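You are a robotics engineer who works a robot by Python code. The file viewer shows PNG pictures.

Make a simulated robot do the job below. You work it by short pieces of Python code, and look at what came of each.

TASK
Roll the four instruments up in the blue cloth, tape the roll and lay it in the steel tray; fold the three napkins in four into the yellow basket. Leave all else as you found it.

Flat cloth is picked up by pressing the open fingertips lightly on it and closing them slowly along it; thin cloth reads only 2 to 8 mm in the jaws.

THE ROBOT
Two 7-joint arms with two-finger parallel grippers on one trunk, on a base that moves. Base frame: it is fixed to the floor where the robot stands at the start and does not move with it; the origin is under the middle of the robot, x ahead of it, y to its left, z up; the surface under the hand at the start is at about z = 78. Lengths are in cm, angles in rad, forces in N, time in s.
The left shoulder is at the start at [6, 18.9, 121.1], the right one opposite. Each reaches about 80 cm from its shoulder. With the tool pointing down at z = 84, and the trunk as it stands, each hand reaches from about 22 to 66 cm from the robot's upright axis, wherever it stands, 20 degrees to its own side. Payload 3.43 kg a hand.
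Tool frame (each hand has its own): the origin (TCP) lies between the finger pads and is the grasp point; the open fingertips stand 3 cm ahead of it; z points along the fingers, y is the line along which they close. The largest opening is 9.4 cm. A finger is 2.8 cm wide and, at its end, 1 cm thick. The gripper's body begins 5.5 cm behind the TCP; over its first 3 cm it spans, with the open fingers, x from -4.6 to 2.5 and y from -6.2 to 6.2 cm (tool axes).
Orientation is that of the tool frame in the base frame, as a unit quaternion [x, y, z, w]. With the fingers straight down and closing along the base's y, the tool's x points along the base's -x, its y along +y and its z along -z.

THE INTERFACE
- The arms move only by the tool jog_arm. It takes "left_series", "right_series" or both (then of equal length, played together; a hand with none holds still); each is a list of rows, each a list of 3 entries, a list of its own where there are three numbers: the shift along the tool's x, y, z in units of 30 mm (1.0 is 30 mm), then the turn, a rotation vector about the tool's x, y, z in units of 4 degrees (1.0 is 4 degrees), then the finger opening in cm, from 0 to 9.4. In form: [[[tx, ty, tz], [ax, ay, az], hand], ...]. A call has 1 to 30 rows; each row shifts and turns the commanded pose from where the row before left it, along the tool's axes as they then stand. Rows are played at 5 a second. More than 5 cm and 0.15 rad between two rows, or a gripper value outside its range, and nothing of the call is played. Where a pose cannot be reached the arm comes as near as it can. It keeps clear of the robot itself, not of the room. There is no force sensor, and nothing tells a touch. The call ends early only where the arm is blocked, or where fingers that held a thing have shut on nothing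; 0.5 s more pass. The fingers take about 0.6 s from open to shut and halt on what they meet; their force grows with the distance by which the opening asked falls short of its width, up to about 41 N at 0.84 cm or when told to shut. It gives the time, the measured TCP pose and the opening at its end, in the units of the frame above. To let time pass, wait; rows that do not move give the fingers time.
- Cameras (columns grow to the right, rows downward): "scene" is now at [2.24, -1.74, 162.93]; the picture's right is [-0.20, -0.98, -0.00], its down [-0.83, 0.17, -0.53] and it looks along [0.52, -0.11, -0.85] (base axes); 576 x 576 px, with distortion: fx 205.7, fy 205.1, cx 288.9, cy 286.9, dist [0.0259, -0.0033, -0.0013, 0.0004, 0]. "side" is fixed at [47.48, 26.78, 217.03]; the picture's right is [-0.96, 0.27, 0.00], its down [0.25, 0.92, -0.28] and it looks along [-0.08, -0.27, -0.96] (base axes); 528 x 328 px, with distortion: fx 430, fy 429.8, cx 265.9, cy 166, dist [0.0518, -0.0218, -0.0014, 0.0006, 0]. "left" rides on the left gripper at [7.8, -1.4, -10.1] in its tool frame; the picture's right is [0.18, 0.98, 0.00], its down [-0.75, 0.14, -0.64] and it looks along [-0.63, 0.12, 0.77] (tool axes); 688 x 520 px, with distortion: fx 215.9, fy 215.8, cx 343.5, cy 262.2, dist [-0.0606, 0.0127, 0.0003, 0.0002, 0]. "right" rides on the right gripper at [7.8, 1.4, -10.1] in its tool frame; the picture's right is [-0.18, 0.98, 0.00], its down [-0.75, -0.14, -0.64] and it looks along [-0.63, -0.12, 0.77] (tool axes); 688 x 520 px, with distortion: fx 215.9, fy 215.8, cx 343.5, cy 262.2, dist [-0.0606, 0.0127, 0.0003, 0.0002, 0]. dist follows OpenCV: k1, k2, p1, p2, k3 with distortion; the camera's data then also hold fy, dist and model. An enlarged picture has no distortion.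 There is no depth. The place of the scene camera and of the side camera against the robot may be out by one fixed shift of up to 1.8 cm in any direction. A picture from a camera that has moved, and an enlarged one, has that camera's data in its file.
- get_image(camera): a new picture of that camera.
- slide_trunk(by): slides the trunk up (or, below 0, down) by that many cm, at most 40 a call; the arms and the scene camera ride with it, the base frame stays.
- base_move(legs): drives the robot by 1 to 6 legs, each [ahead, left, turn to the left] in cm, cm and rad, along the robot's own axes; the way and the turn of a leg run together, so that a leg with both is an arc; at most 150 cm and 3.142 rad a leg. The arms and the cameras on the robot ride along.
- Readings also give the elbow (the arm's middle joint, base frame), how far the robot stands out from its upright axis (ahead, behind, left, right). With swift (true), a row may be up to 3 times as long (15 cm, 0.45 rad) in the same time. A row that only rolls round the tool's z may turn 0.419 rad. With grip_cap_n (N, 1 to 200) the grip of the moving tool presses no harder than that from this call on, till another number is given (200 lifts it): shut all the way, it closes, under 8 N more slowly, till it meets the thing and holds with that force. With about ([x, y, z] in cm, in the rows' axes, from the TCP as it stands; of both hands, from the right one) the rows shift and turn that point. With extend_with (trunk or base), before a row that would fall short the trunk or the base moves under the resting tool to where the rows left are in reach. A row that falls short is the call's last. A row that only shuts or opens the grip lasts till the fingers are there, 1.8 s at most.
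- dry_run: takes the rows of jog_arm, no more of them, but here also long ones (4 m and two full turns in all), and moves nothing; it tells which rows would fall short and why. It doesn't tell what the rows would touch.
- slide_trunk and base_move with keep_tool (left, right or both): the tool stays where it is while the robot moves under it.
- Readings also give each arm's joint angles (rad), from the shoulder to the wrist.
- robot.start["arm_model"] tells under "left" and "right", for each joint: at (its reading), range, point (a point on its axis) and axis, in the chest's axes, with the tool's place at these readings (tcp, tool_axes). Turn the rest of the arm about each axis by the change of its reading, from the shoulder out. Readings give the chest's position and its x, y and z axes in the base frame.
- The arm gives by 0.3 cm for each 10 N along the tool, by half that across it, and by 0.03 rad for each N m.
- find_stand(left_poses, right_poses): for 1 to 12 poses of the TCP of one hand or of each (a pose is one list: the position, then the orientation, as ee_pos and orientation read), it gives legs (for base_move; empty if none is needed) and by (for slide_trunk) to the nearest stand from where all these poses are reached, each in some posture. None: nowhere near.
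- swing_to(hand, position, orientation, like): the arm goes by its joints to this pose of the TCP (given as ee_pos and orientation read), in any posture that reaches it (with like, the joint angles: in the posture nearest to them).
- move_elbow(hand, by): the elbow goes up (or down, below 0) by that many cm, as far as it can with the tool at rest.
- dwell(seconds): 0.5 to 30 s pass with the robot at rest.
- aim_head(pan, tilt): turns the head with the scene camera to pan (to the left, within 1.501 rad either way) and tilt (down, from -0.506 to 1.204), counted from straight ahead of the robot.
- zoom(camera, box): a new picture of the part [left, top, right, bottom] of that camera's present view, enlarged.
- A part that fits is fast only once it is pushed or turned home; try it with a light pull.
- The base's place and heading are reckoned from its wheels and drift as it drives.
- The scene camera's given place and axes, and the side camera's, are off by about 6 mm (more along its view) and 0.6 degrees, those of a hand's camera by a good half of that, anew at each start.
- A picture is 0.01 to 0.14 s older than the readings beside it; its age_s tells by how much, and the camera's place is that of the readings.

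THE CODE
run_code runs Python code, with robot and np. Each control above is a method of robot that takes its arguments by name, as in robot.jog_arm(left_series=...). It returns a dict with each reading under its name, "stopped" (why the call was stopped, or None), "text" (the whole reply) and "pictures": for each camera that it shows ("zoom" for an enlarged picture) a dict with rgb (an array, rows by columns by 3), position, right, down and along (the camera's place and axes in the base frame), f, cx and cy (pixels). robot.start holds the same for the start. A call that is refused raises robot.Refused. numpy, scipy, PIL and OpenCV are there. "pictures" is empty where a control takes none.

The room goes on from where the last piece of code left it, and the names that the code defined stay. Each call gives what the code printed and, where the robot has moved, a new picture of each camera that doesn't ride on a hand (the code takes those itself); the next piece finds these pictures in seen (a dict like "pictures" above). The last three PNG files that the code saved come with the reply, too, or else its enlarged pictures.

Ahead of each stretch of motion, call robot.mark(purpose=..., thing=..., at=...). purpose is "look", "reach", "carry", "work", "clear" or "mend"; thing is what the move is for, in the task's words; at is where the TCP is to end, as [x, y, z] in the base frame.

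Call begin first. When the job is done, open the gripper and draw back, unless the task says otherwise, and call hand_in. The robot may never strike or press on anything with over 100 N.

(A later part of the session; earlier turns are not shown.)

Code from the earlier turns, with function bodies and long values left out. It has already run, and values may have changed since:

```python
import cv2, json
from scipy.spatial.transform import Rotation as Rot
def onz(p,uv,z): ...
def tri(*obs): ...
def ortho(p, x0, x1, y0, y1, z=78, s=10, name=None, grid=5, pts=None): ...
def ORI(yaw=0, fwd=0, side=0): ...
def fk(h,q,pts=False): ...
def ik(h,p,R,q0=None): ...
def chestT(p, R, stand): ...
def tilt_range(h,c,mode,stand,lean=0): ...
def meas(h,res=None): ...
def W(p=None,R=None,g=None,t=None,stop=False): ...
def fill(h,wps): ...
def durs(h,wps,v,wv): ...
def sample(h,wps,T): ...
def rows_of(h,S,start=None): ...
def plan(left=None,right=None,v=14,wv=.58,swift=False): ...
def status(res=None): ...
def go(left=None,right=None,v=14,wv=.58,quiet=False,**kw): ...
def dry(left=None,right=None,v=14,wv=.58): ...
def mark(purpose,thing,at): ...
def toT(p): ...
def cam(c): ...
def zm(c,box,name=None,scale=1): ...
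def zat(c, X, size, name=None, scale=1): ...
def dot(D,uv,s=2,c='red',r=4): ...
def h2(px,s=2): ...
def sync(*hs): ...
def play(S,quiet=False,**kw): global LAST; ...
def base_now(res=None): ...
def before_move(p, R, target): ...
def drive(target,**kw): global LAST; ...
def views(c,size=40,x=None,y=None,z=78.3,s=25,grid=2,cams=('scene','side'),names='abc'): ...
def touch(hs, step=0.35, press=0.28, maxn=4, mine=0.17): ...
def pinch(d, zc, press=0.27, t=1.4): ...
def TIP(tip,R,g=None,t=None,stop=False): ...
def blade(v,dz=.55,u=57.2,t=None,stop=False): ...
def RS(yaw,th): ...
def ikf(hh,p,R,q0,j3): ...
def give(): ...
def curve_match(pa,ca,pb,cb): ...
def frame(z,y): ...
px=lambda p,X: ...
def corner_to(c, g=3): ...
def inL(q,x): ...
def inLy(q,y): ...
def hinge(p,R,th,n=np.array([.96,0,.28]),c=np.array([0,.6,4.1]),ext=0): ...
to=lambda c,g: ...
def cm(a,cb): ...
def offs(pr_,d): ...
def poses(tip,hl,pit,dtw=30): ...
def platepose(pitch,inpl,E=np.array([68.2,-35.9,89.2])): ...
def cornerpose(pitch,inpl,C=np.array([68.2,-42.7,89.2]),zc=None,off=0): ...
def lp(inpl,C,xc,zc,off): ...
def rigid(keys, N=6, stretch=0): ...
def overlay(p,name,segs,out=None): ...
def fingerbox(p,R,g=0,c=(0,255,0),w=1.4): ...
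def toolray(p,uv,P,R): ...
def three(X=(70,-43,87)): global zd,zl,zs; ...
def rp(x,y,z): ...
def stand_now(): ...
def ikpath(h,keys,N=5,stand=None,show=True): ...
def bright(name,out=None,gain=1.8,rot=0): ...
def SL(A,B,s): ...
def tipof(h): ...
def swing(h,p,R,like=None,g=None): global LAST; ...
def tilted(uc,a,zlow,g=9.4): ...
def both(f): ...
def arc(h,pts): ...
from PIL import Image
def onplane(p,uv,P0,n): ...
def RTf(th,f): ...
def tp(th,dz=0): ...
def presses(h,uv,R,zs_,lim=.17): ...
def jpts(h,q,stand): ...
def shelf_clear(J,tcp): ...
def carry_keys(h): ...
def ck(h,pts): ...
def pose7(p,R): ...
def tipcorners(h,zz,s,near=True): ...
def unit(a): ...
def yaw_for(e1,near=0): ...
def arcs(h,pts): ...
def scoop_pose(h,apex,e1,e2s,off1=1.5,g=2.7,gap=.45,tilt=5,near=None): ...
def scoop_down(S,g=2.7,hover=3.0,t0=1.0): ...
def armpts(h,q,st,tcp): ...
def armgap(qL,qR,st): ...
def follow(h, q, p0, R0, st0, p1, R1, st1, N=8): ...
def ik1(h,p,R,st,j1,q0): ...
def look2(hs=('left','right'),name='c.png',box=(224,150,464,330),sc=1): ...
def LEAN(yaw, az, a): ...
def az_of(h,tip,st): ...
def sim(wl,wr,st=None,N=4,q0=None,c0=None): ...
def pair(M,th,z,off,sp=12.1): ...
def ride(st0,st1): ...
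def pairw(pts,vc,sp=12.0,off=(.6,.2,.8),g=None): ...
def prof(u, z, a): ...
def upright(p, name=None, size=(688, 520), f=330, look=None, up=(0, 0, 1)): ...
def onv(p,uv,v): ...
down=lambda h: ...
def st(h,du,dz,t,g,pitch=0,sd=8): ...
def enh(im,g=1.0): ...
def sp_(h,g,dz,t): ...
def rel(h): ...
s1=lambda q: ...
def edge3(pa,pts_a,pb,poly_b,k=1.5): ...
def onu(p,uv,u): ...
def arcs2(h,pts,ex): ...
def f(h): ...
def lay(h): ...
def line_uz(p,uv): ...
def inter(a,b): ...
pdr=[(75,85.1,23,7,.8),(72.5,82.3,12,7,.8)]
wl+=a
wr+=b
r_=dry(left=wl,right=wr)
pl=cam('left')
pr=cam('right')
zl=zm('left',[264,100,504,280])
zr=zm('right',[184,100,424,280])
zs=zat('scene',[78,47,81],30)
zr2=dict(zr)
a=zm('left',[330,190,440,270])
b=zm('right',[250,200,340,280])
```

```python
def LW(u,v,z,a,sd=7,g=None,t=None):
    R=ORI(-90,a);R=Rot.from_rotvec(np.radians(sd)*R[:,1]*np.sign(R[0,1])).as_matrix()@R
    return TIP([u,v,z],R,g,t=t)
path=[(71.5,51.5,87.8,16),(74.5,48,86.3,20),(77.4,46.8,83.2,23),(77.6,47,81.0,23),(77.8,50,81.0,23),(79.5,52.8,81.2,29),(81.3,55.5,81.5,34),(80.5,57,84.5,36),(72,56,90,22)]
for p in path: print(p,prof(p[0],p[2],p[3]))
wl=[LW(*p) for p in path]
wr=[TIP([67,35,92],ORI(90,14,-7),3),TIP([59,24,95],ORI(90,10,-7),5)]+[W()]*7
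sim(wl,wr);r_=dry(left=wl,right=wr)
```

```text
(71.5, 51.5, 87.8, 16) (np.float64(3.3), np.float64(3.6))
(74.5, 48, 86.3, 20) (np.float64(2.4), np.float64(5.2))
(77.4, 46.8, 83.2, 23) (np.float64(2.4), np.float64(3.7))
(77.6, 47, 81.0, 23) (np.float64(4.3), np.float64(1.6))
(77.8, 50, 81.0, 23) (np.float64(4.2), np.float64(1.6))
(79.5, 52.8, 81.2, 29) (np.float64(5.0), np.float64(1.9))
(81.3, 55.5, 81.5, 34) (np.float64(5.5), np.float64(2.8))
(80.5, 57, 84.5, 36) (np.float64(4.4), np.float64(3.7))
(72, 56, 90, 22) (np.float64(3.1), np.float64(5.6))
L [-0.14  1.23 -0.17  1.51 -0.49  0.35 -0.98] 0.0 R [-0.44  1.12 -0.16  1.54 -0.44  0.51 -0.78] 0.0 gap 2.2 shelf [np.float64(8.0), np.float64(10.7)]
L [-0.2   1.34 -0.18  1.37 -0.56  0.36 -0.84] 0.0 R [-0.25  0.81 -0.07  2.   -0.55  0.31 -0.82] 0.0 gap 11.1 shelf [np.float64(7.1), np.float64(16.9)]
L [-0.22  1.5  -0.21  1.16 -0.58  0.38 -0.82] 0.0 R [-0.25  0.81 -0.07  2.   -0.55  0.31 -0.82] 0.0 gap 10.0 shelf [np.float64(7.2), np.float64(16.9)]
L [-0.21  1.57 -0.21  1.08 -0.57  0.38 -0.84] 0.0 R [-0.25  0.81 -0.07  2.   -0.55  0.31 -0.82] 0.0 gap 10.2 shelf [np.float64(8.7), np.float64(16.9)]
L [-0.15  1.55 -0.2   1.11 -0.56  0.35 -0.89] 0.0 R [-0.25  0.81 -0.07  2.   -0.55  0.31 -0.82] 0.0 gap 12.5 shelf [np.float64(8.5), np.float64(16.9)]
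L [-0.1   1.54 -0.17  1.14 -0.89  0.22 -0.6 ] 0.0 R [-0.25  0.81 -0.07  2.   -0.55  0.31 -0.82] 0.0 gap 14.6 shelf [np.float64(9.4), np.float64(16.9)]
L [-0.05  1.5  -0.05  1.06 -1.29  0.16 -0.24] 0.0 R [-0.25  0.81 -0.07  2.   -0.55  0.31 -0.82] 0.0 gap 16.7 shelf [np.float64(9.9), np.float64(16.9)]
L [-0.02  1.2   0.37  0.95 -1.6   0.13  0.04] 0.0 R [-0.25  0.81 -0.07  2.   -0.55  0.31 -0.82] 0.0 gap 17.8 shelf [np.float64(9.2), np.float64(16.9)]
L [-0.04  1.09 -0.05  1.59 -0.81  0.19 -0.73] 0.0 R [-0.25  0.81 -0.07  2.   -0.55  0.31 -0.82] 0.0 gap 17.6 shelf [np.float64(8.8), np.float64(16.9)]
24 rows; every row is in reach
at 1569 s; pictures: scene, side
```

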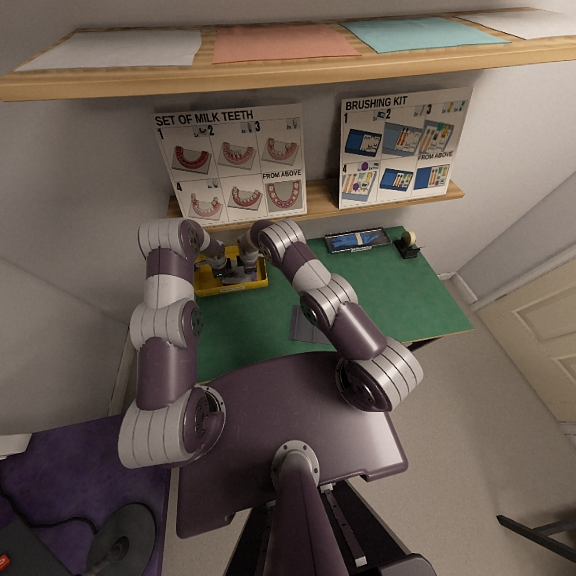

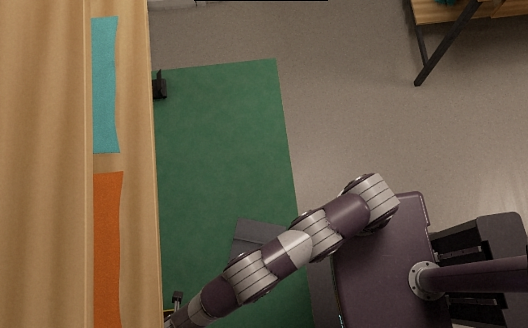

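```python
pl0=zm('left',[300,170,440,275]);ps0=zat('scene',[78,47,81],22)
wl=[LW(71.5,52.3,87.8,16,g=1.2,t=.8),LW(74.5,48.3,86.3,20,g=0,t=1.0),LW(77.2,46.3,83.4,23,t=.8)]
wr=[TIP([67.5,35,91.5],ORI(90,14,-3),3),TIP([60,27,94],ORI(90,11,-6),5),TIP([54,21,95],ORI(90,8,-8),6)]
sim(wl,wr);r_=dry(left=wl,right=wr);assert 'every row' in r_['text']
mark('mend','grey napkin',[76,46,86])
go(left=wl,right=wr)
pl=cam('left');zl=zm('left',[264,130,464,280]);zs=zat('scene',[78,47,81],26)
Image.fromarray(enh(zl['rgb'],.8)).resize((1376,1032),Image.BICUBIC).save('a.png');Image.fromarray(enh(zs['rgb'],.5)).resize((1000,1000),Image.LANCZOS).save('c.png')
def sweep(pa,pb,u,v,r=1.2,zs_=np.arange(78.5,83.5,.1)):
    out=[]
    for z in zs_:
        A=[]
        for p in (pa,pb):
            g=ortho(p,u-r,u+r,v-r,v+r,z=z,s=20,grid=0).astype(float).mean(2);g=cv2.GaussianBlur(g,(0,0),1.2)-cv2.GaussianBlur(g,(0,0),5);A.append((g-g.mean())/(g.std()+1e-6))
        out.append((A[0]*A[1]).mean())
    i=int(np.argmax(out));return round(zs_[i],1),round(out[i],2)
for q in [(82,45.5),(80,49.8),(82,49.5),(78,54.5),(80,54.5),(73,49),(74,47),(73,51)]: print(q,sweep(pl0,zl,*q))
```

```text
L [-0.12  1.23 -0.16  1.52 -0.48  0.34 -1.  ] 0.0 R [-0.4   1.13 -0.16  1.54 -0.33  0.45 -0.89] 0.0 gap 4.4 shelf [np.float64(8.0), np.float64(10.3)]
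L [-0.2   1.33 -0.18  1.37 -0.56  0.35 -0.85] 0.0 R [-0.31  0.86 -0.07  1.94 -0.54  0.31 -0.77] 0.0 gap 8.7 shelf [np.float64(7.1), np.float64(16.3)]
L [-0.23  1.49 -0.2   1.17 -0.59  0.38 -0.8 ] 0.0 R [-0.2   0.69  0.02  2.15 -0.77  0.24 -0.63] 0.0 gap 12.9 shelf [np.float64(7.2), np.float64(21.4)]
13 rows; every row is in reach
l p [76.01 46.09 86.16] err [-0.03  0.16  0.02] aerr 0.002 g 0.0 q [-0.22  1.46 -0.18  1.19 -0.6   0.36 -0.79] elb [ 49.  48. 124.]
r p [53.5  21.53 97.97] err [-0.08  0.11  0.03] aerr 0.002 g 6.01 q [-0.22  0.66  0.06  2.13 -0.76  0.24 -0.63] elb [ 40.  22. 143.]
t 1572.7 stopped None base [16.58, 34.23, -0.138] chest [16.59, 34.07, 121.02]
(82, 45.5) (np.float64(81.2), np.float64(0.13))
(80, 49.8) (np.float64(81.7), np.float64(0.8))
(82, 49.5) (np.float64(81.4), np.float64(0.91))
(78, 54.5) (np.float64(78.5), np.float64(0.0))
(80, 54.5) (np.float64(78.5), np.float64(0.0))
(73, 49) (np.float64(83.4), np.float64(0.46))
(74, 47) (np.float64(81.0), np.float64(0.24))
(73, 51) (np.float64(81.4), np.float64(0.54))
at 1573 s; pictures: scene, side, a.png, c.png
```

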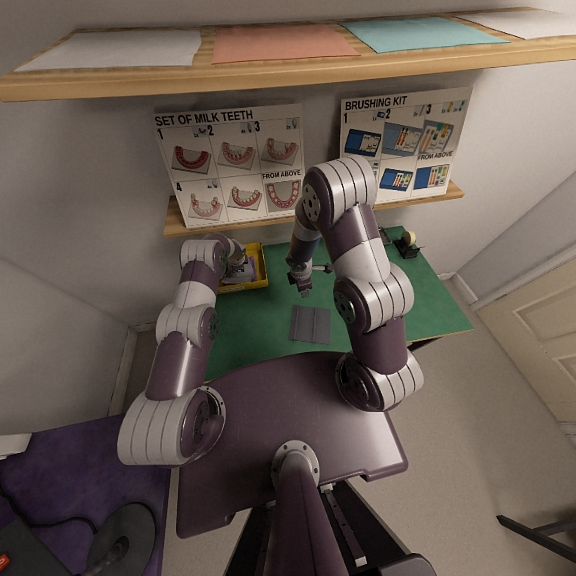

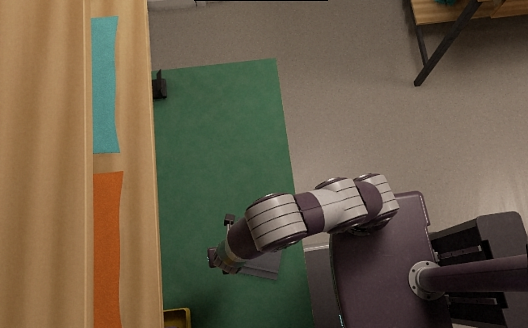

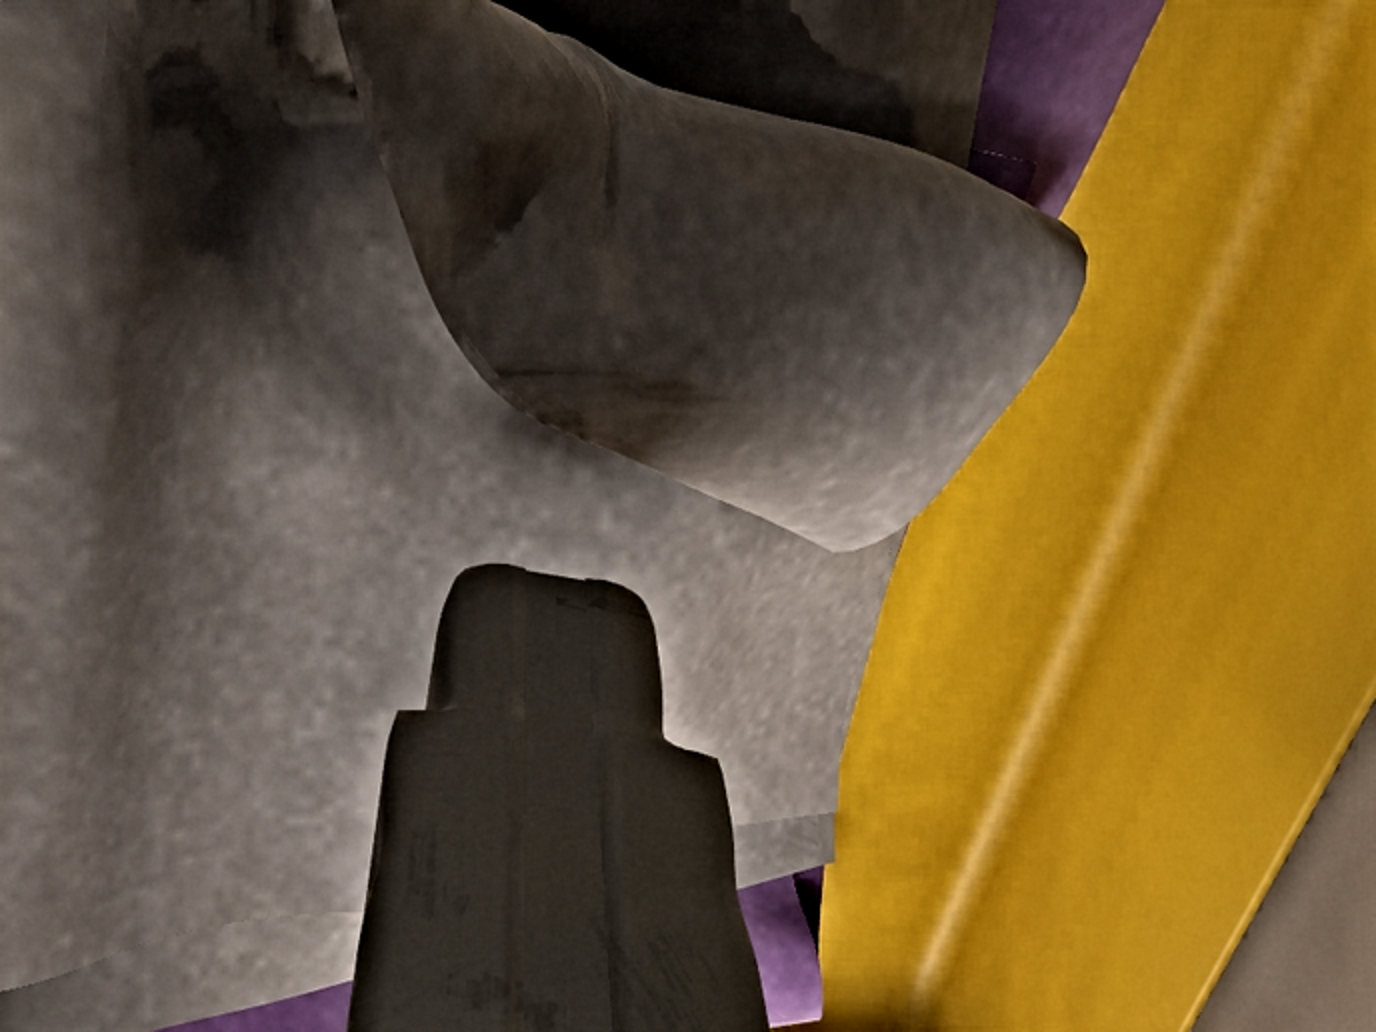

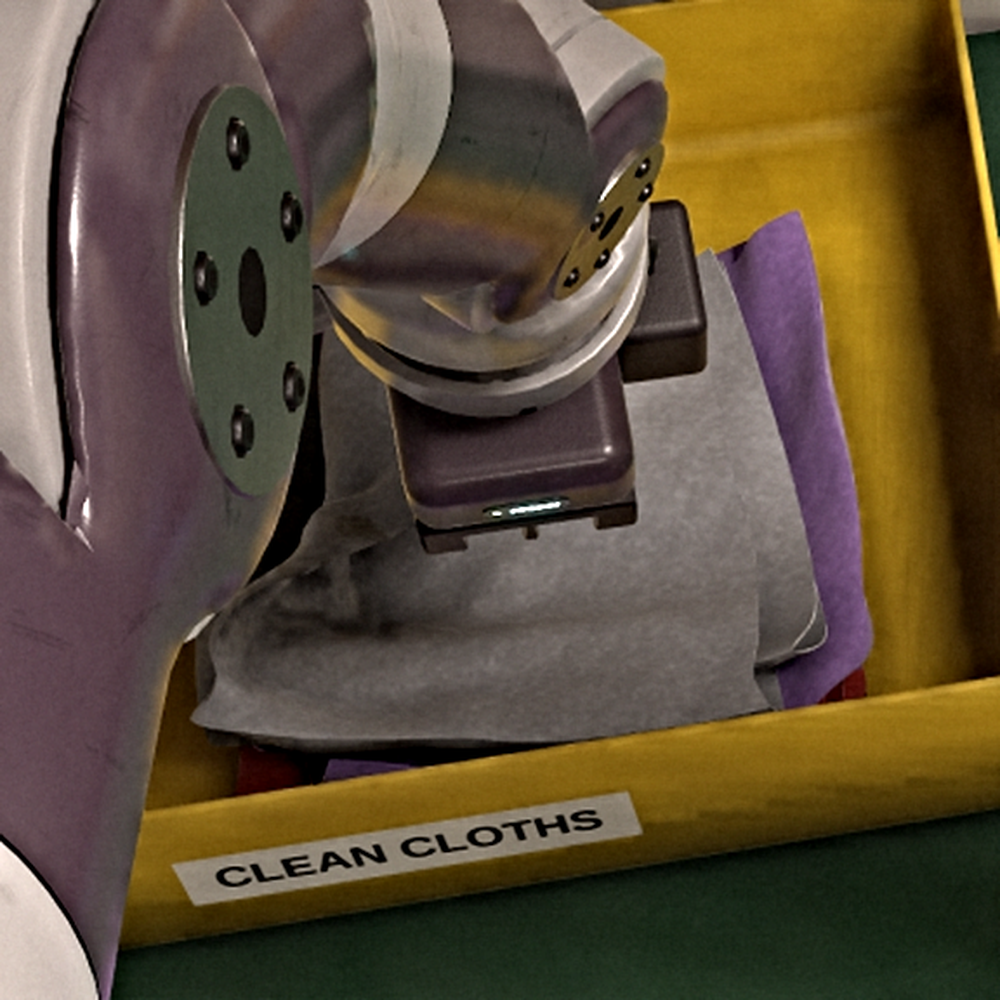

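```python
zl1=zl
wl=[LW(77.2,46.7,81.4,23,t=.8)]
r_=dry(left=wl);assert 'every row' in r_['text'];go(left=wl)
zl=zm('left',[264,130,464,280])
Image.fromarray(enh(zl['rgb'],.8)).resize((1376,1032),Image.BICUBIC).save('a.png')
for q in [(74,48),(74.5,49),(74,46),(74,44),(80.5,45),(81,46),(80,49.8),(82,49.5),(77.5,50.5)]: print(q,sweep(zl1,zl,*q,r=.9),sweep(pl0,zl,*q,r=.9))
print('edge');edge3(zl1,[(832,550),(700,492),(560,430),(480,360),(420,260),(370,120)],pl0,[(430,515),(600,500),(500,470),(380,420),(300,350),(230,280),(200,200),(180,100),(100,50)],k=1) if False else None
```

```text
4 rows; every row is in reach
l p [76.   46.43 84.14] err [-0.04  0.09 -0.  ] aerr 0.002 g 0.0 q [-0.21  1.52 -0.18  1.14 -0.61  0.36 -0.79] elb [ 49.  48. 122.]
r p [53.5  21.52 97.97] err [-0.08  0.1   0.03] aerr 0.002 g 6.01 q [-0.22  0.66  0.06  2.13 -0.76  0.24 -0.63] elb [ 40.  22. 143.]
t 1573.8 stopped None base [16.58, 34.23, -0.138] chest [16.58, 34.07, 121.02]
(74, 48) (np.float64(80.8), np.float64(0.81)) (np.float64(80.2), np.float64(0.43))
(74.5, 49) (np.float64(81.5), np.float64(0.83)) (np.float64(81.3), np.float64(0.4))
(74, 46) (np.float64(80.1), np.float64(0.9)) (np.float64(83.1), np.float64(0.75))
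(74, 44) (np.float64(79.9), np.float64(0.96)) (np.float64(79.4), np.float64(0.49))
(80.5, 45) (np.float64(80.8), np.float64(0.46)) (np.float64(83.2), np.float64(0.46))
(81, 46) (np.float64(81.0), np.float64(0.46)) (np.float64(83.0), np.float64(0.11))
(80, 49.8) (np.float64(82.0), np.float64(0.83)) (np.float64(81.8), np.float64(0.85))
(82, 49.5) (np.float64(81.4), np.float64(0.93)) (np.float64(81.4), np.float64(0.86))
(77.5, 50.5) (np.float64(82.0), np.float64(0.89)) (np.float64(82.4), np.float64(0.18))
edge
at 1574 s; pictures: scene, side, a.png
```

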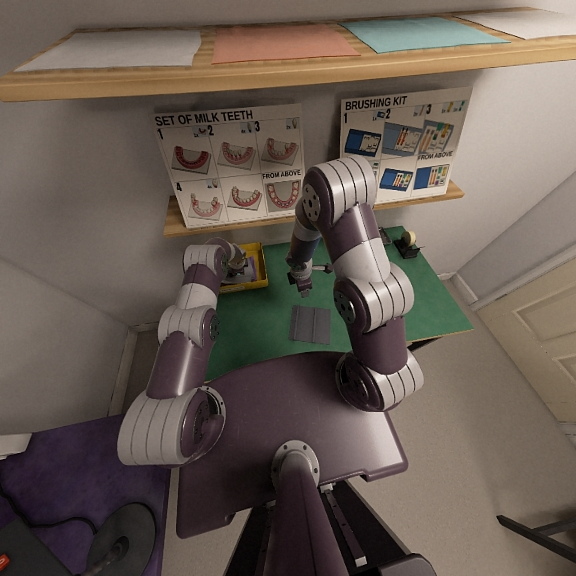

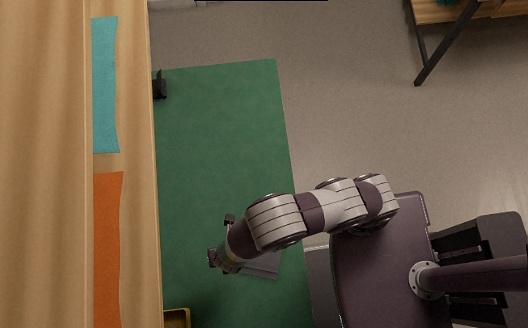

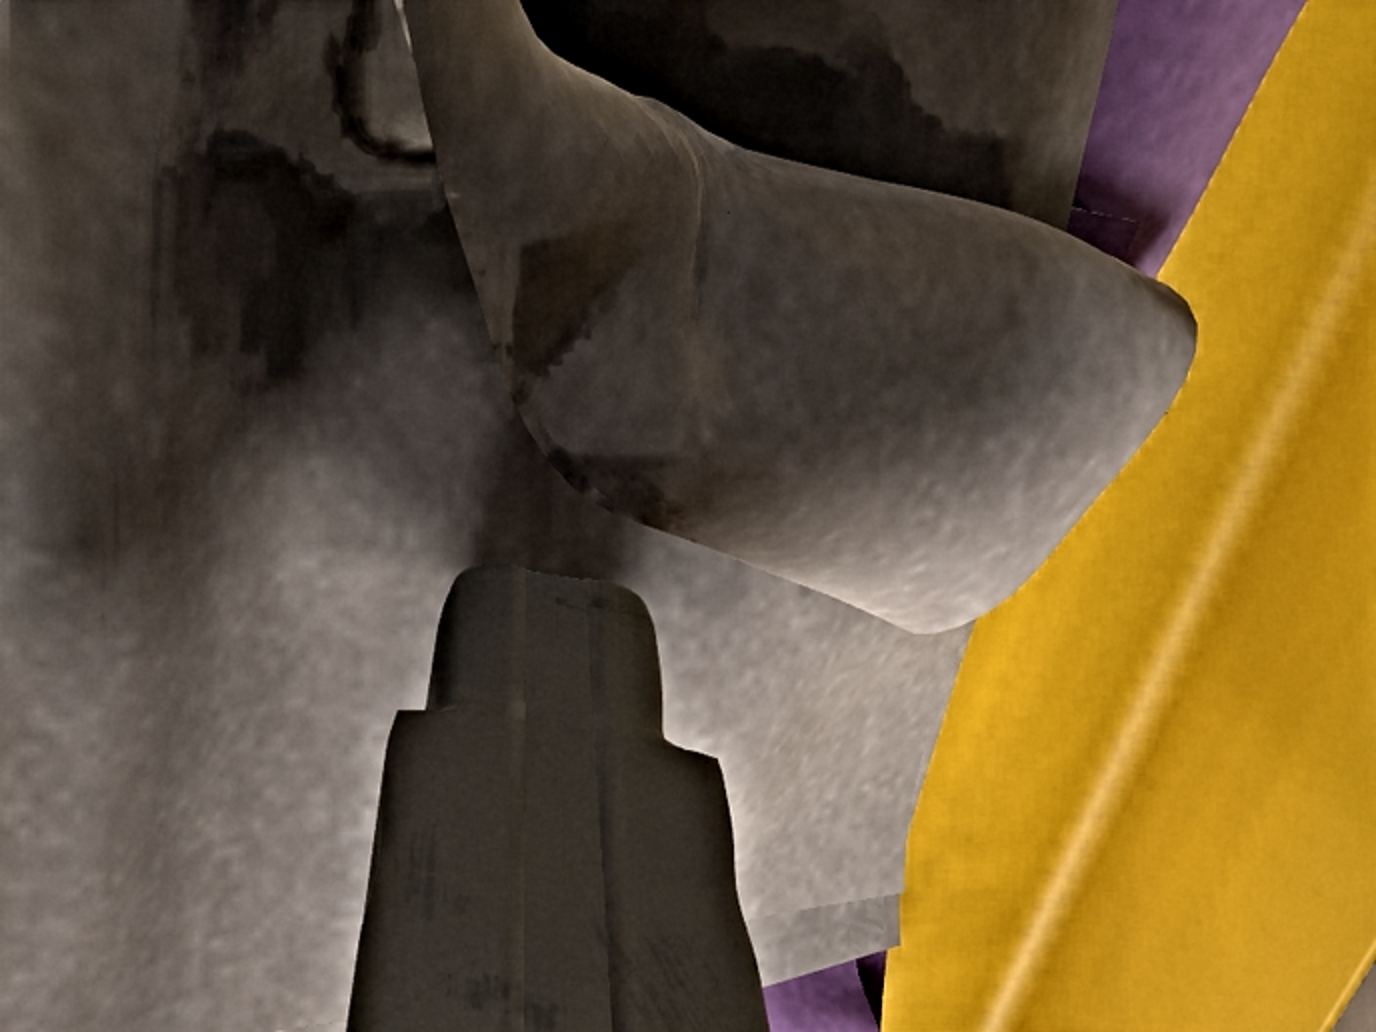

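```python
wl=[LW(77.2,47.2,80.85,23,t=.5),LW(77.5,49.5,80.9,23,t=.7),LW(78.6,51.4,81.0,26,t=.7)]
r_=dry(left=wl);assert 'every row' in r_['text']
mark('work','grey napkin',[79.8,55,84])
go(left=wl)
zl=zm('left',[254,120,474,285])
Image.fromarray(enh(zl['rgb'],.8)).resize((1376,1032),Image.BICUBIC).save('a.png')
zs=zat('scene',[78,47,81],26);Image.fromarray(enh(zs['rgb'],.5)).resize((1000,1000),Image.LANCZOS).save('c.png')
```

```text
11 rows; every row is in reach
l p [77.27 51.18 83.74] err [-0.03  0.14  0.06] aerr 0.004 g 0.0 q [-0.12  1.51 -0.15  1.14 -0.73  0.26 -0.74] elb [ 49.  51. 122.]
r p [53.5  21.53 97.97] err [-0.08  0.11  0.03] aerr 0.002 g 6.01 q [-0.22  0.66  0.06  2.13 -0.76  0.24 -0.63] elb [ 40.  22. 143.]
t 1576.5 stopped None base [16.58, 34.23, -0.138] chest [16.58, 34.08, 121.02]
at 1577 s; pictures: scene, side, a.png, c.png
```

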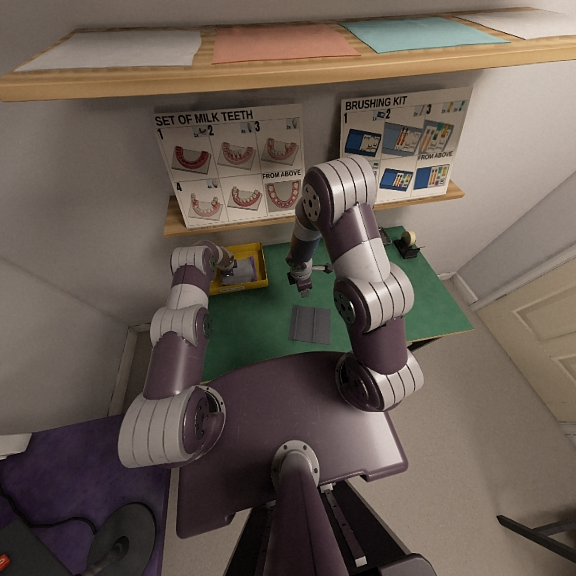

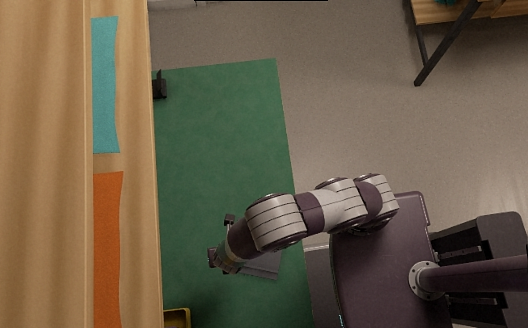

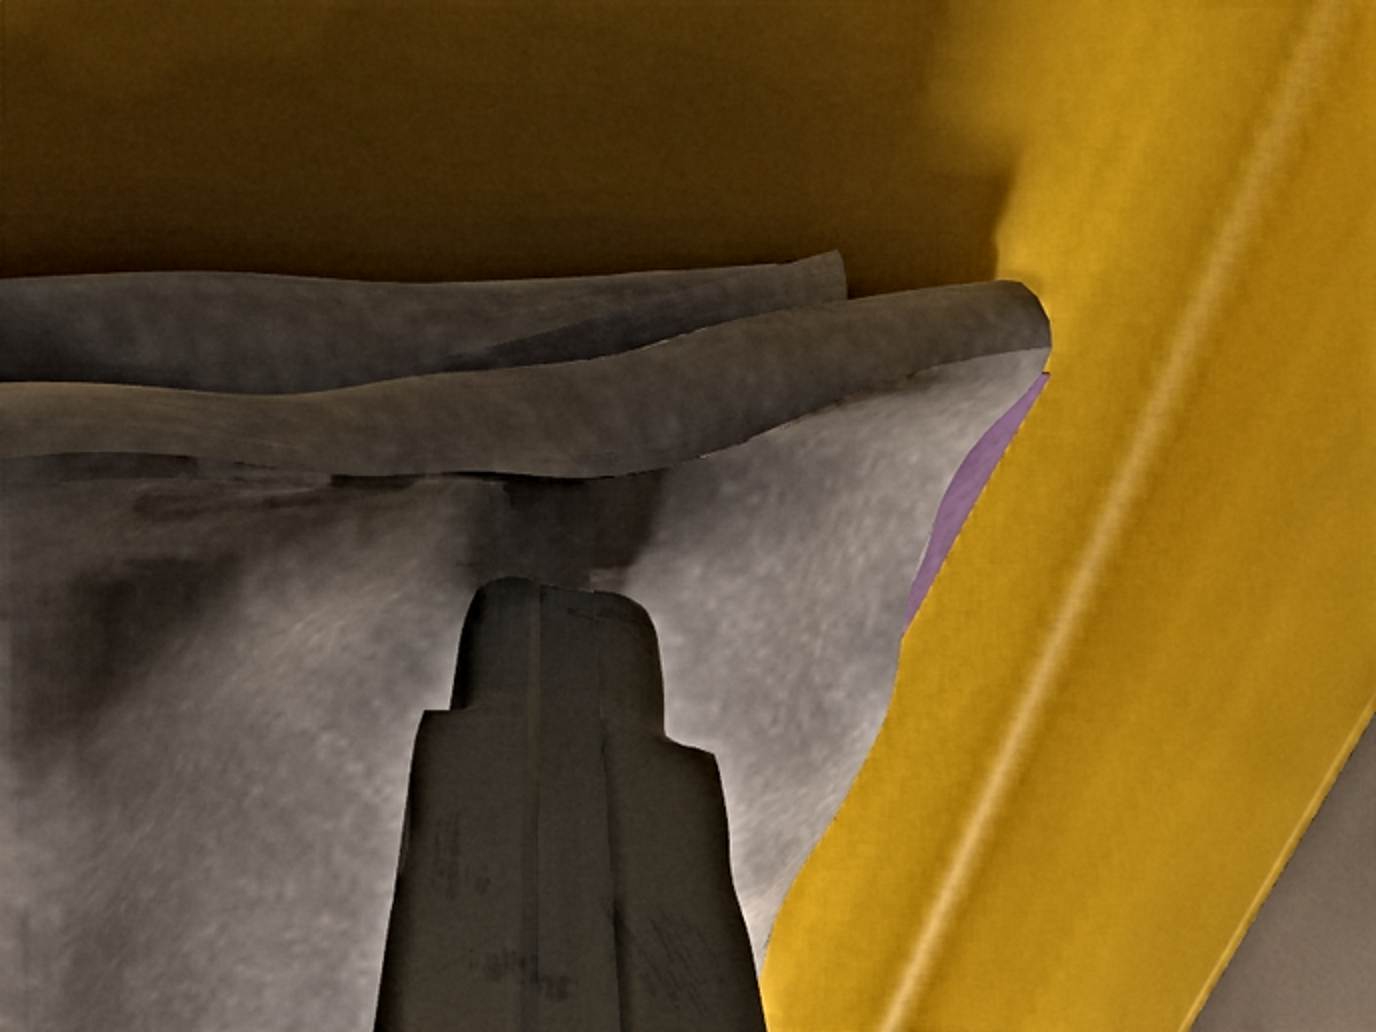

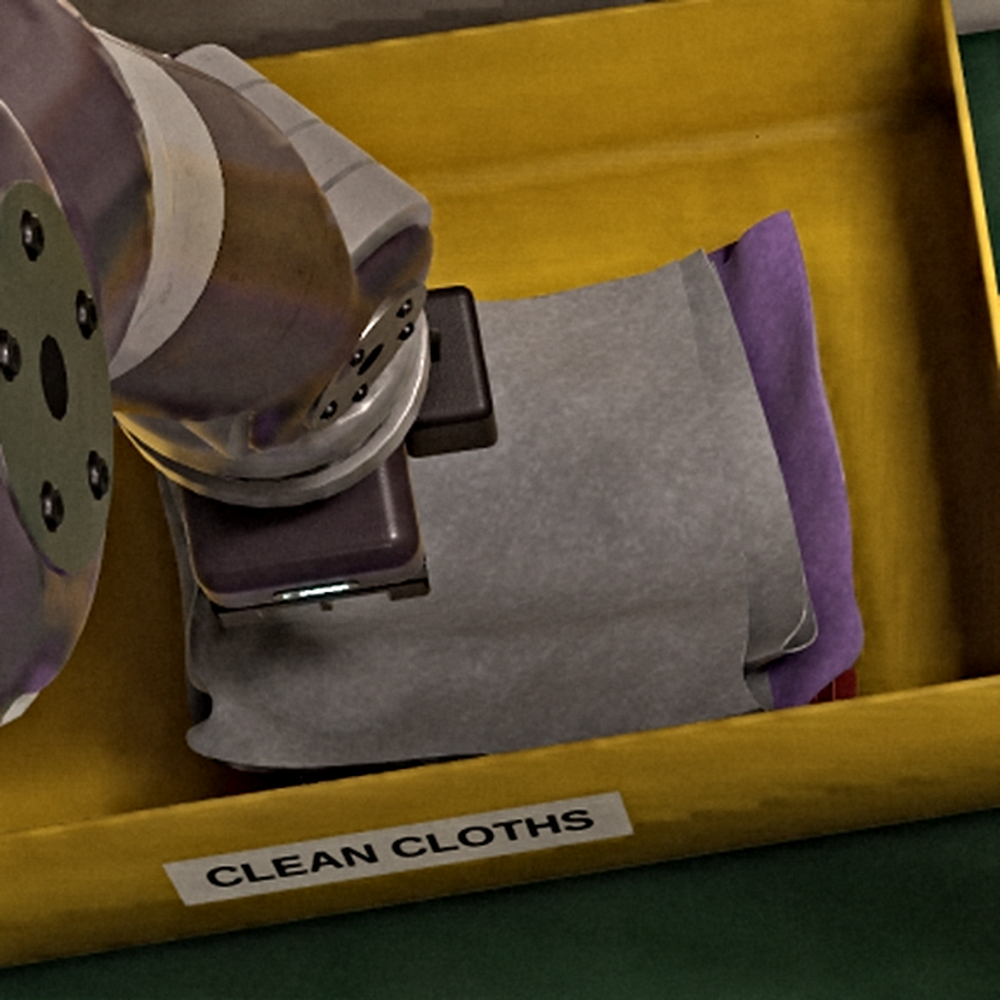

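```python
wl=[LW(79.4,53.2,81.5,28,t=.6),LW(79.9,55.6,81.7,29,t=.7),LW(79.3,57,83.2,29,t=.5),LW(75,55,86.8,26,t=.8),LW(70,53,90,19,g=1.5,t=.9)]
print([prof(*p) for p in[(79.4,81.5,28),(79.9,81.7,29),(79.3,83.2,29),(75,86.8,26),(70,90,19)]])
r_=dry(left=wl);assert 'every row' in r_['text']
go(left=wl[:2],quiet=True) if False else None
go(left=wl)
pl=cam('left');zl=zm('left',[284,120,504,285])
Image.fromarray(enh(zl['rgb'],.8)).resize((1376,1032),Image.BICUBIC).save('a.png')
zs=zat('scene',[78,47,81],30);Image.fromarray(enh(zs['rgb'],.5)).resize((1000,1000),Image.LANCZOS).save('c.png')
Image.fromarray(enh(ortho(pl,64,94,34,62,z=80.7,s=30,grid=2),.5)).save('b.png')
```

```text
[(np.float64(4.4), np.float64(2.1)), (np.float64(4.3), np.float64(2.5)), (np.float64(3.3), np.float64(3.2)), (np.float64(4.0), np.float64(5.7)), (np.float64(3.8), np.float64(4.9))]
19 rows; every row is in reach
l p [68.91 52.72 92.85] err [-0.12  0.09  0.03] aerr 0.007 g 1.49 q [-0.1   1.06 -0.07  1.66 -0.74  0.23 -0.74] elb [ 46.  52. 135.]
r p [53.49 21.54 97.97] err [-0.09  0.12  0.03] aerr 0.002 g 6.01 q [-0.22  0.66  0.06  2.13 -0.76  0.24 -0.63] elb [ 40.  22. 143.]
t 1581.0 stopped None base [16.58, 34.23, -0.138] chest [16.56, 34.09, 121.02]
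at 1581 s; pictures: scene, side, a.png, c.png, b.png
```

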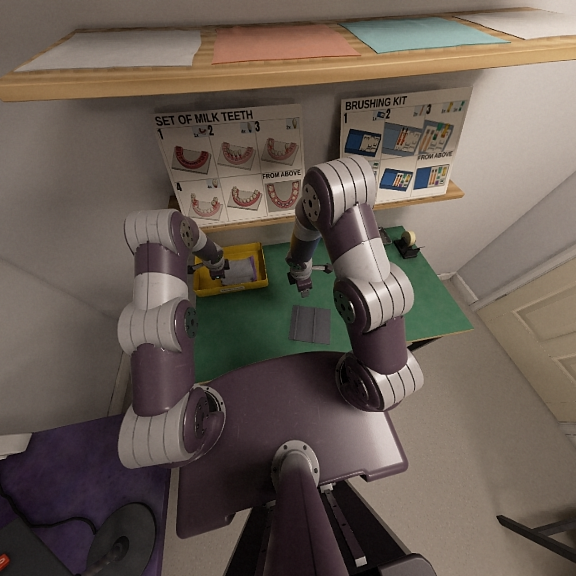

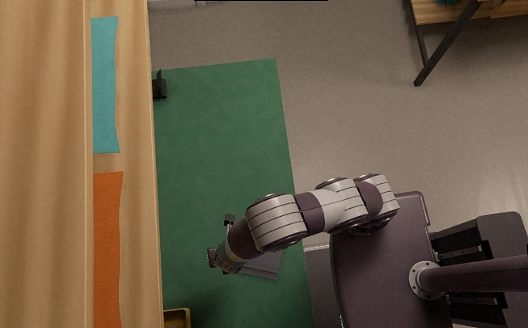

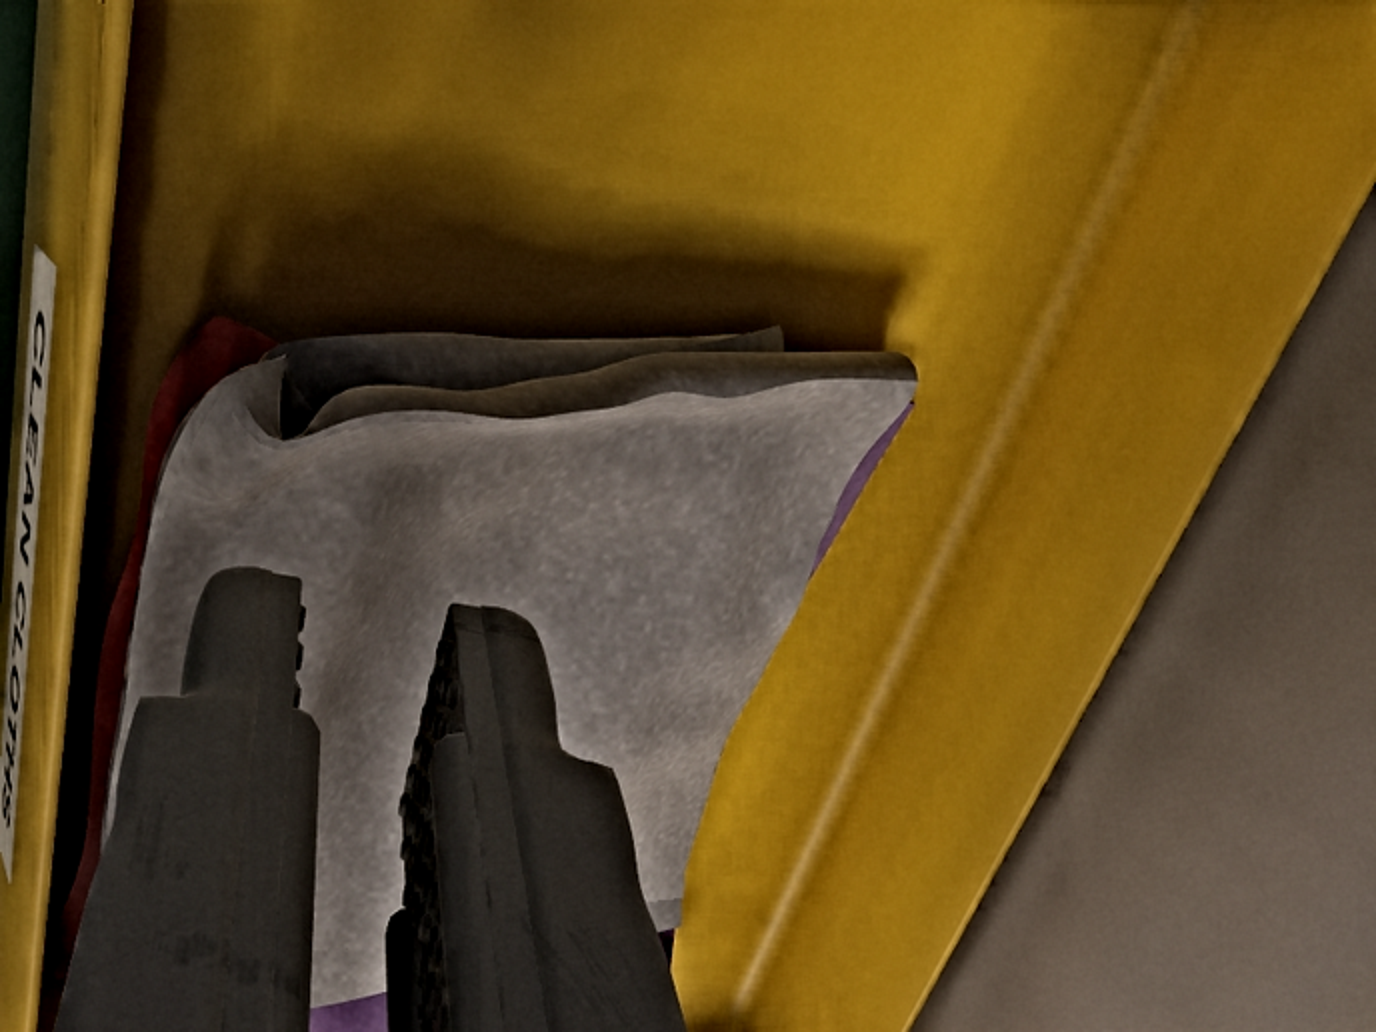

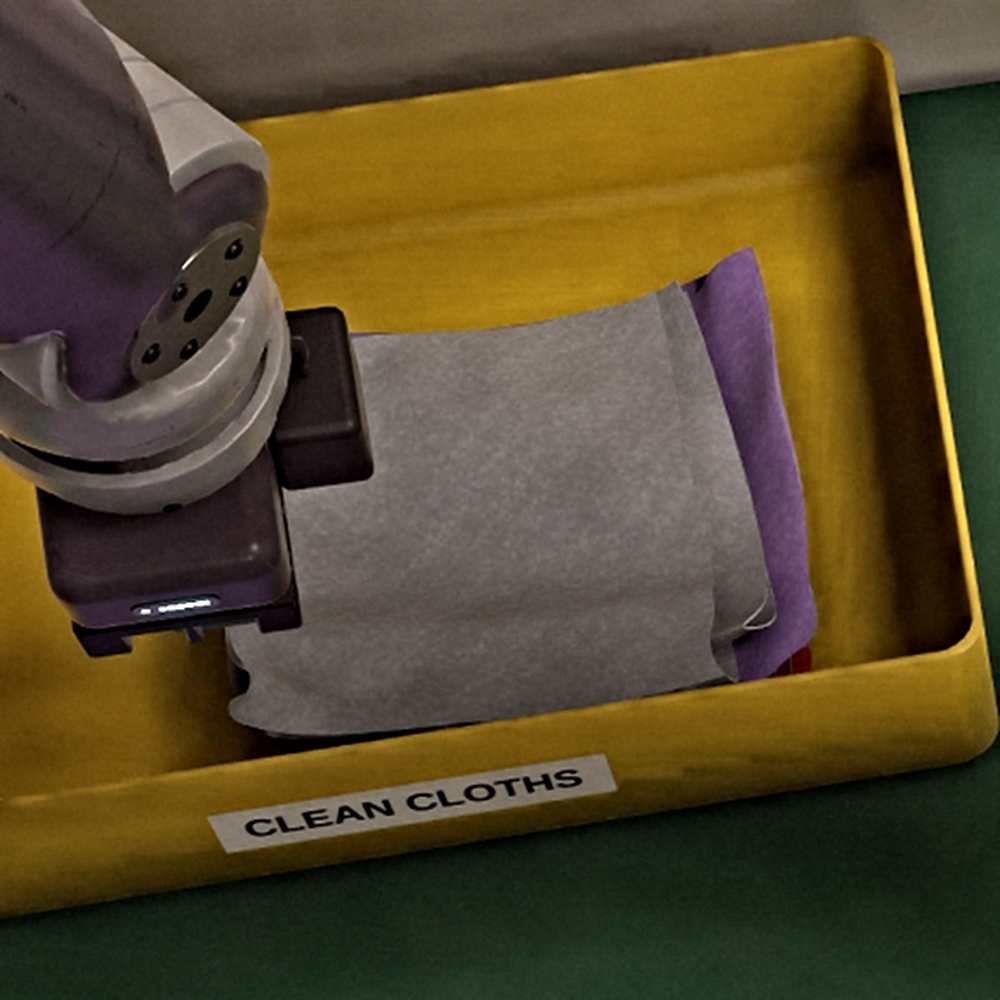

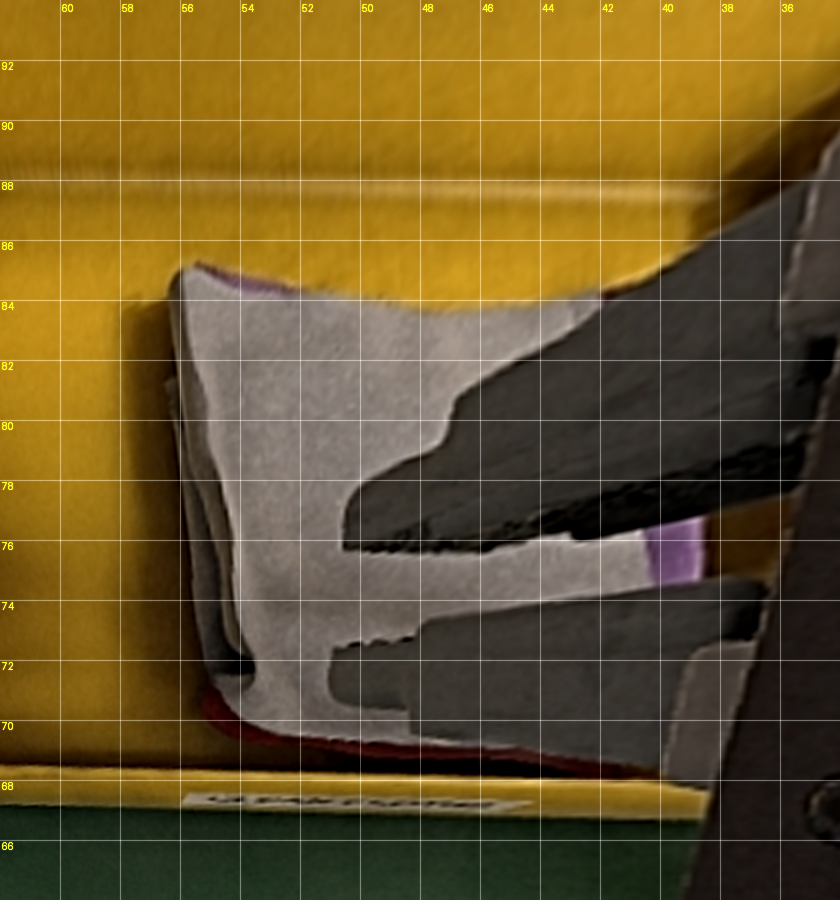

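```python
wl=[LW(62,56,94,14,g=5,t=1.0),LW(52,60,96,8,9,g=7,t=1.0)]
sim(wl,[W(),W()]);r_=dry(left=wl);assert 'every row' in r_['text']
mark('clear','grey napkin',[51.6,59.6,99])
go(left=wl)
zs=zat('scene',[78,50,81],42);Image.fromarray(enh(zs['rgb'],.4)).resize((1000,1000),Image.LANCZOS).save('a.png')
zs2=zat('scene',[80,-22,80],55);Image.fromarray(enh(zs2['rgb'],.4)).resize((1000,1000),Image.LANCZOS).save('b.png')
pr=cam('right');pl=cam('left');Image.fromarray(np.hstack([pl['rgb'],pr['rgb']])).save('c.png')
```

```text
L [-0.05  0.83 -0.03  1.96 -0.74  0.2  -0.79] 0.0 R [-0.2   0.67  0.06  2.13 -0.76  0.24 -0.64] 0.0 gap 19.9 shelf [np.float64(15.0), np.float64(21.4)]
L [ 0.04  0.57  0.13  2.2  -1.    0.18 -0.61] 0.0 R [-0.2   0.67  0.06  2.13 -0.76  0.24 -0.64] 0.0 gap 22.0 shelf [np.float64(23.3), np.float64(21.4)]
10 rows; every row is in reach
l p [51.46 59.66 98.95] err [-0.13  0.13  0.02] aerr 0.005 g 7.0 q [ 0.05  0.53  0.18  2.19 -1.04  0.17 -0.59] elb [ 38.  56. 144.]
r p [53.47 21.54 97.96] err [-0.12  0.13  0.02] aerr 0.002 g 6.01 q [-0.22  0.66  0.06  2.13 -0.76  0.24 -0.63] elb [ 40.  22. 143.]
t 1583.3 stopped None base [16.58, 34.23, -0.138] chest [16.48, 34.12, 120.99]
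at 1583 s; pictures: scene, side, a.png, b.png, c.png
```

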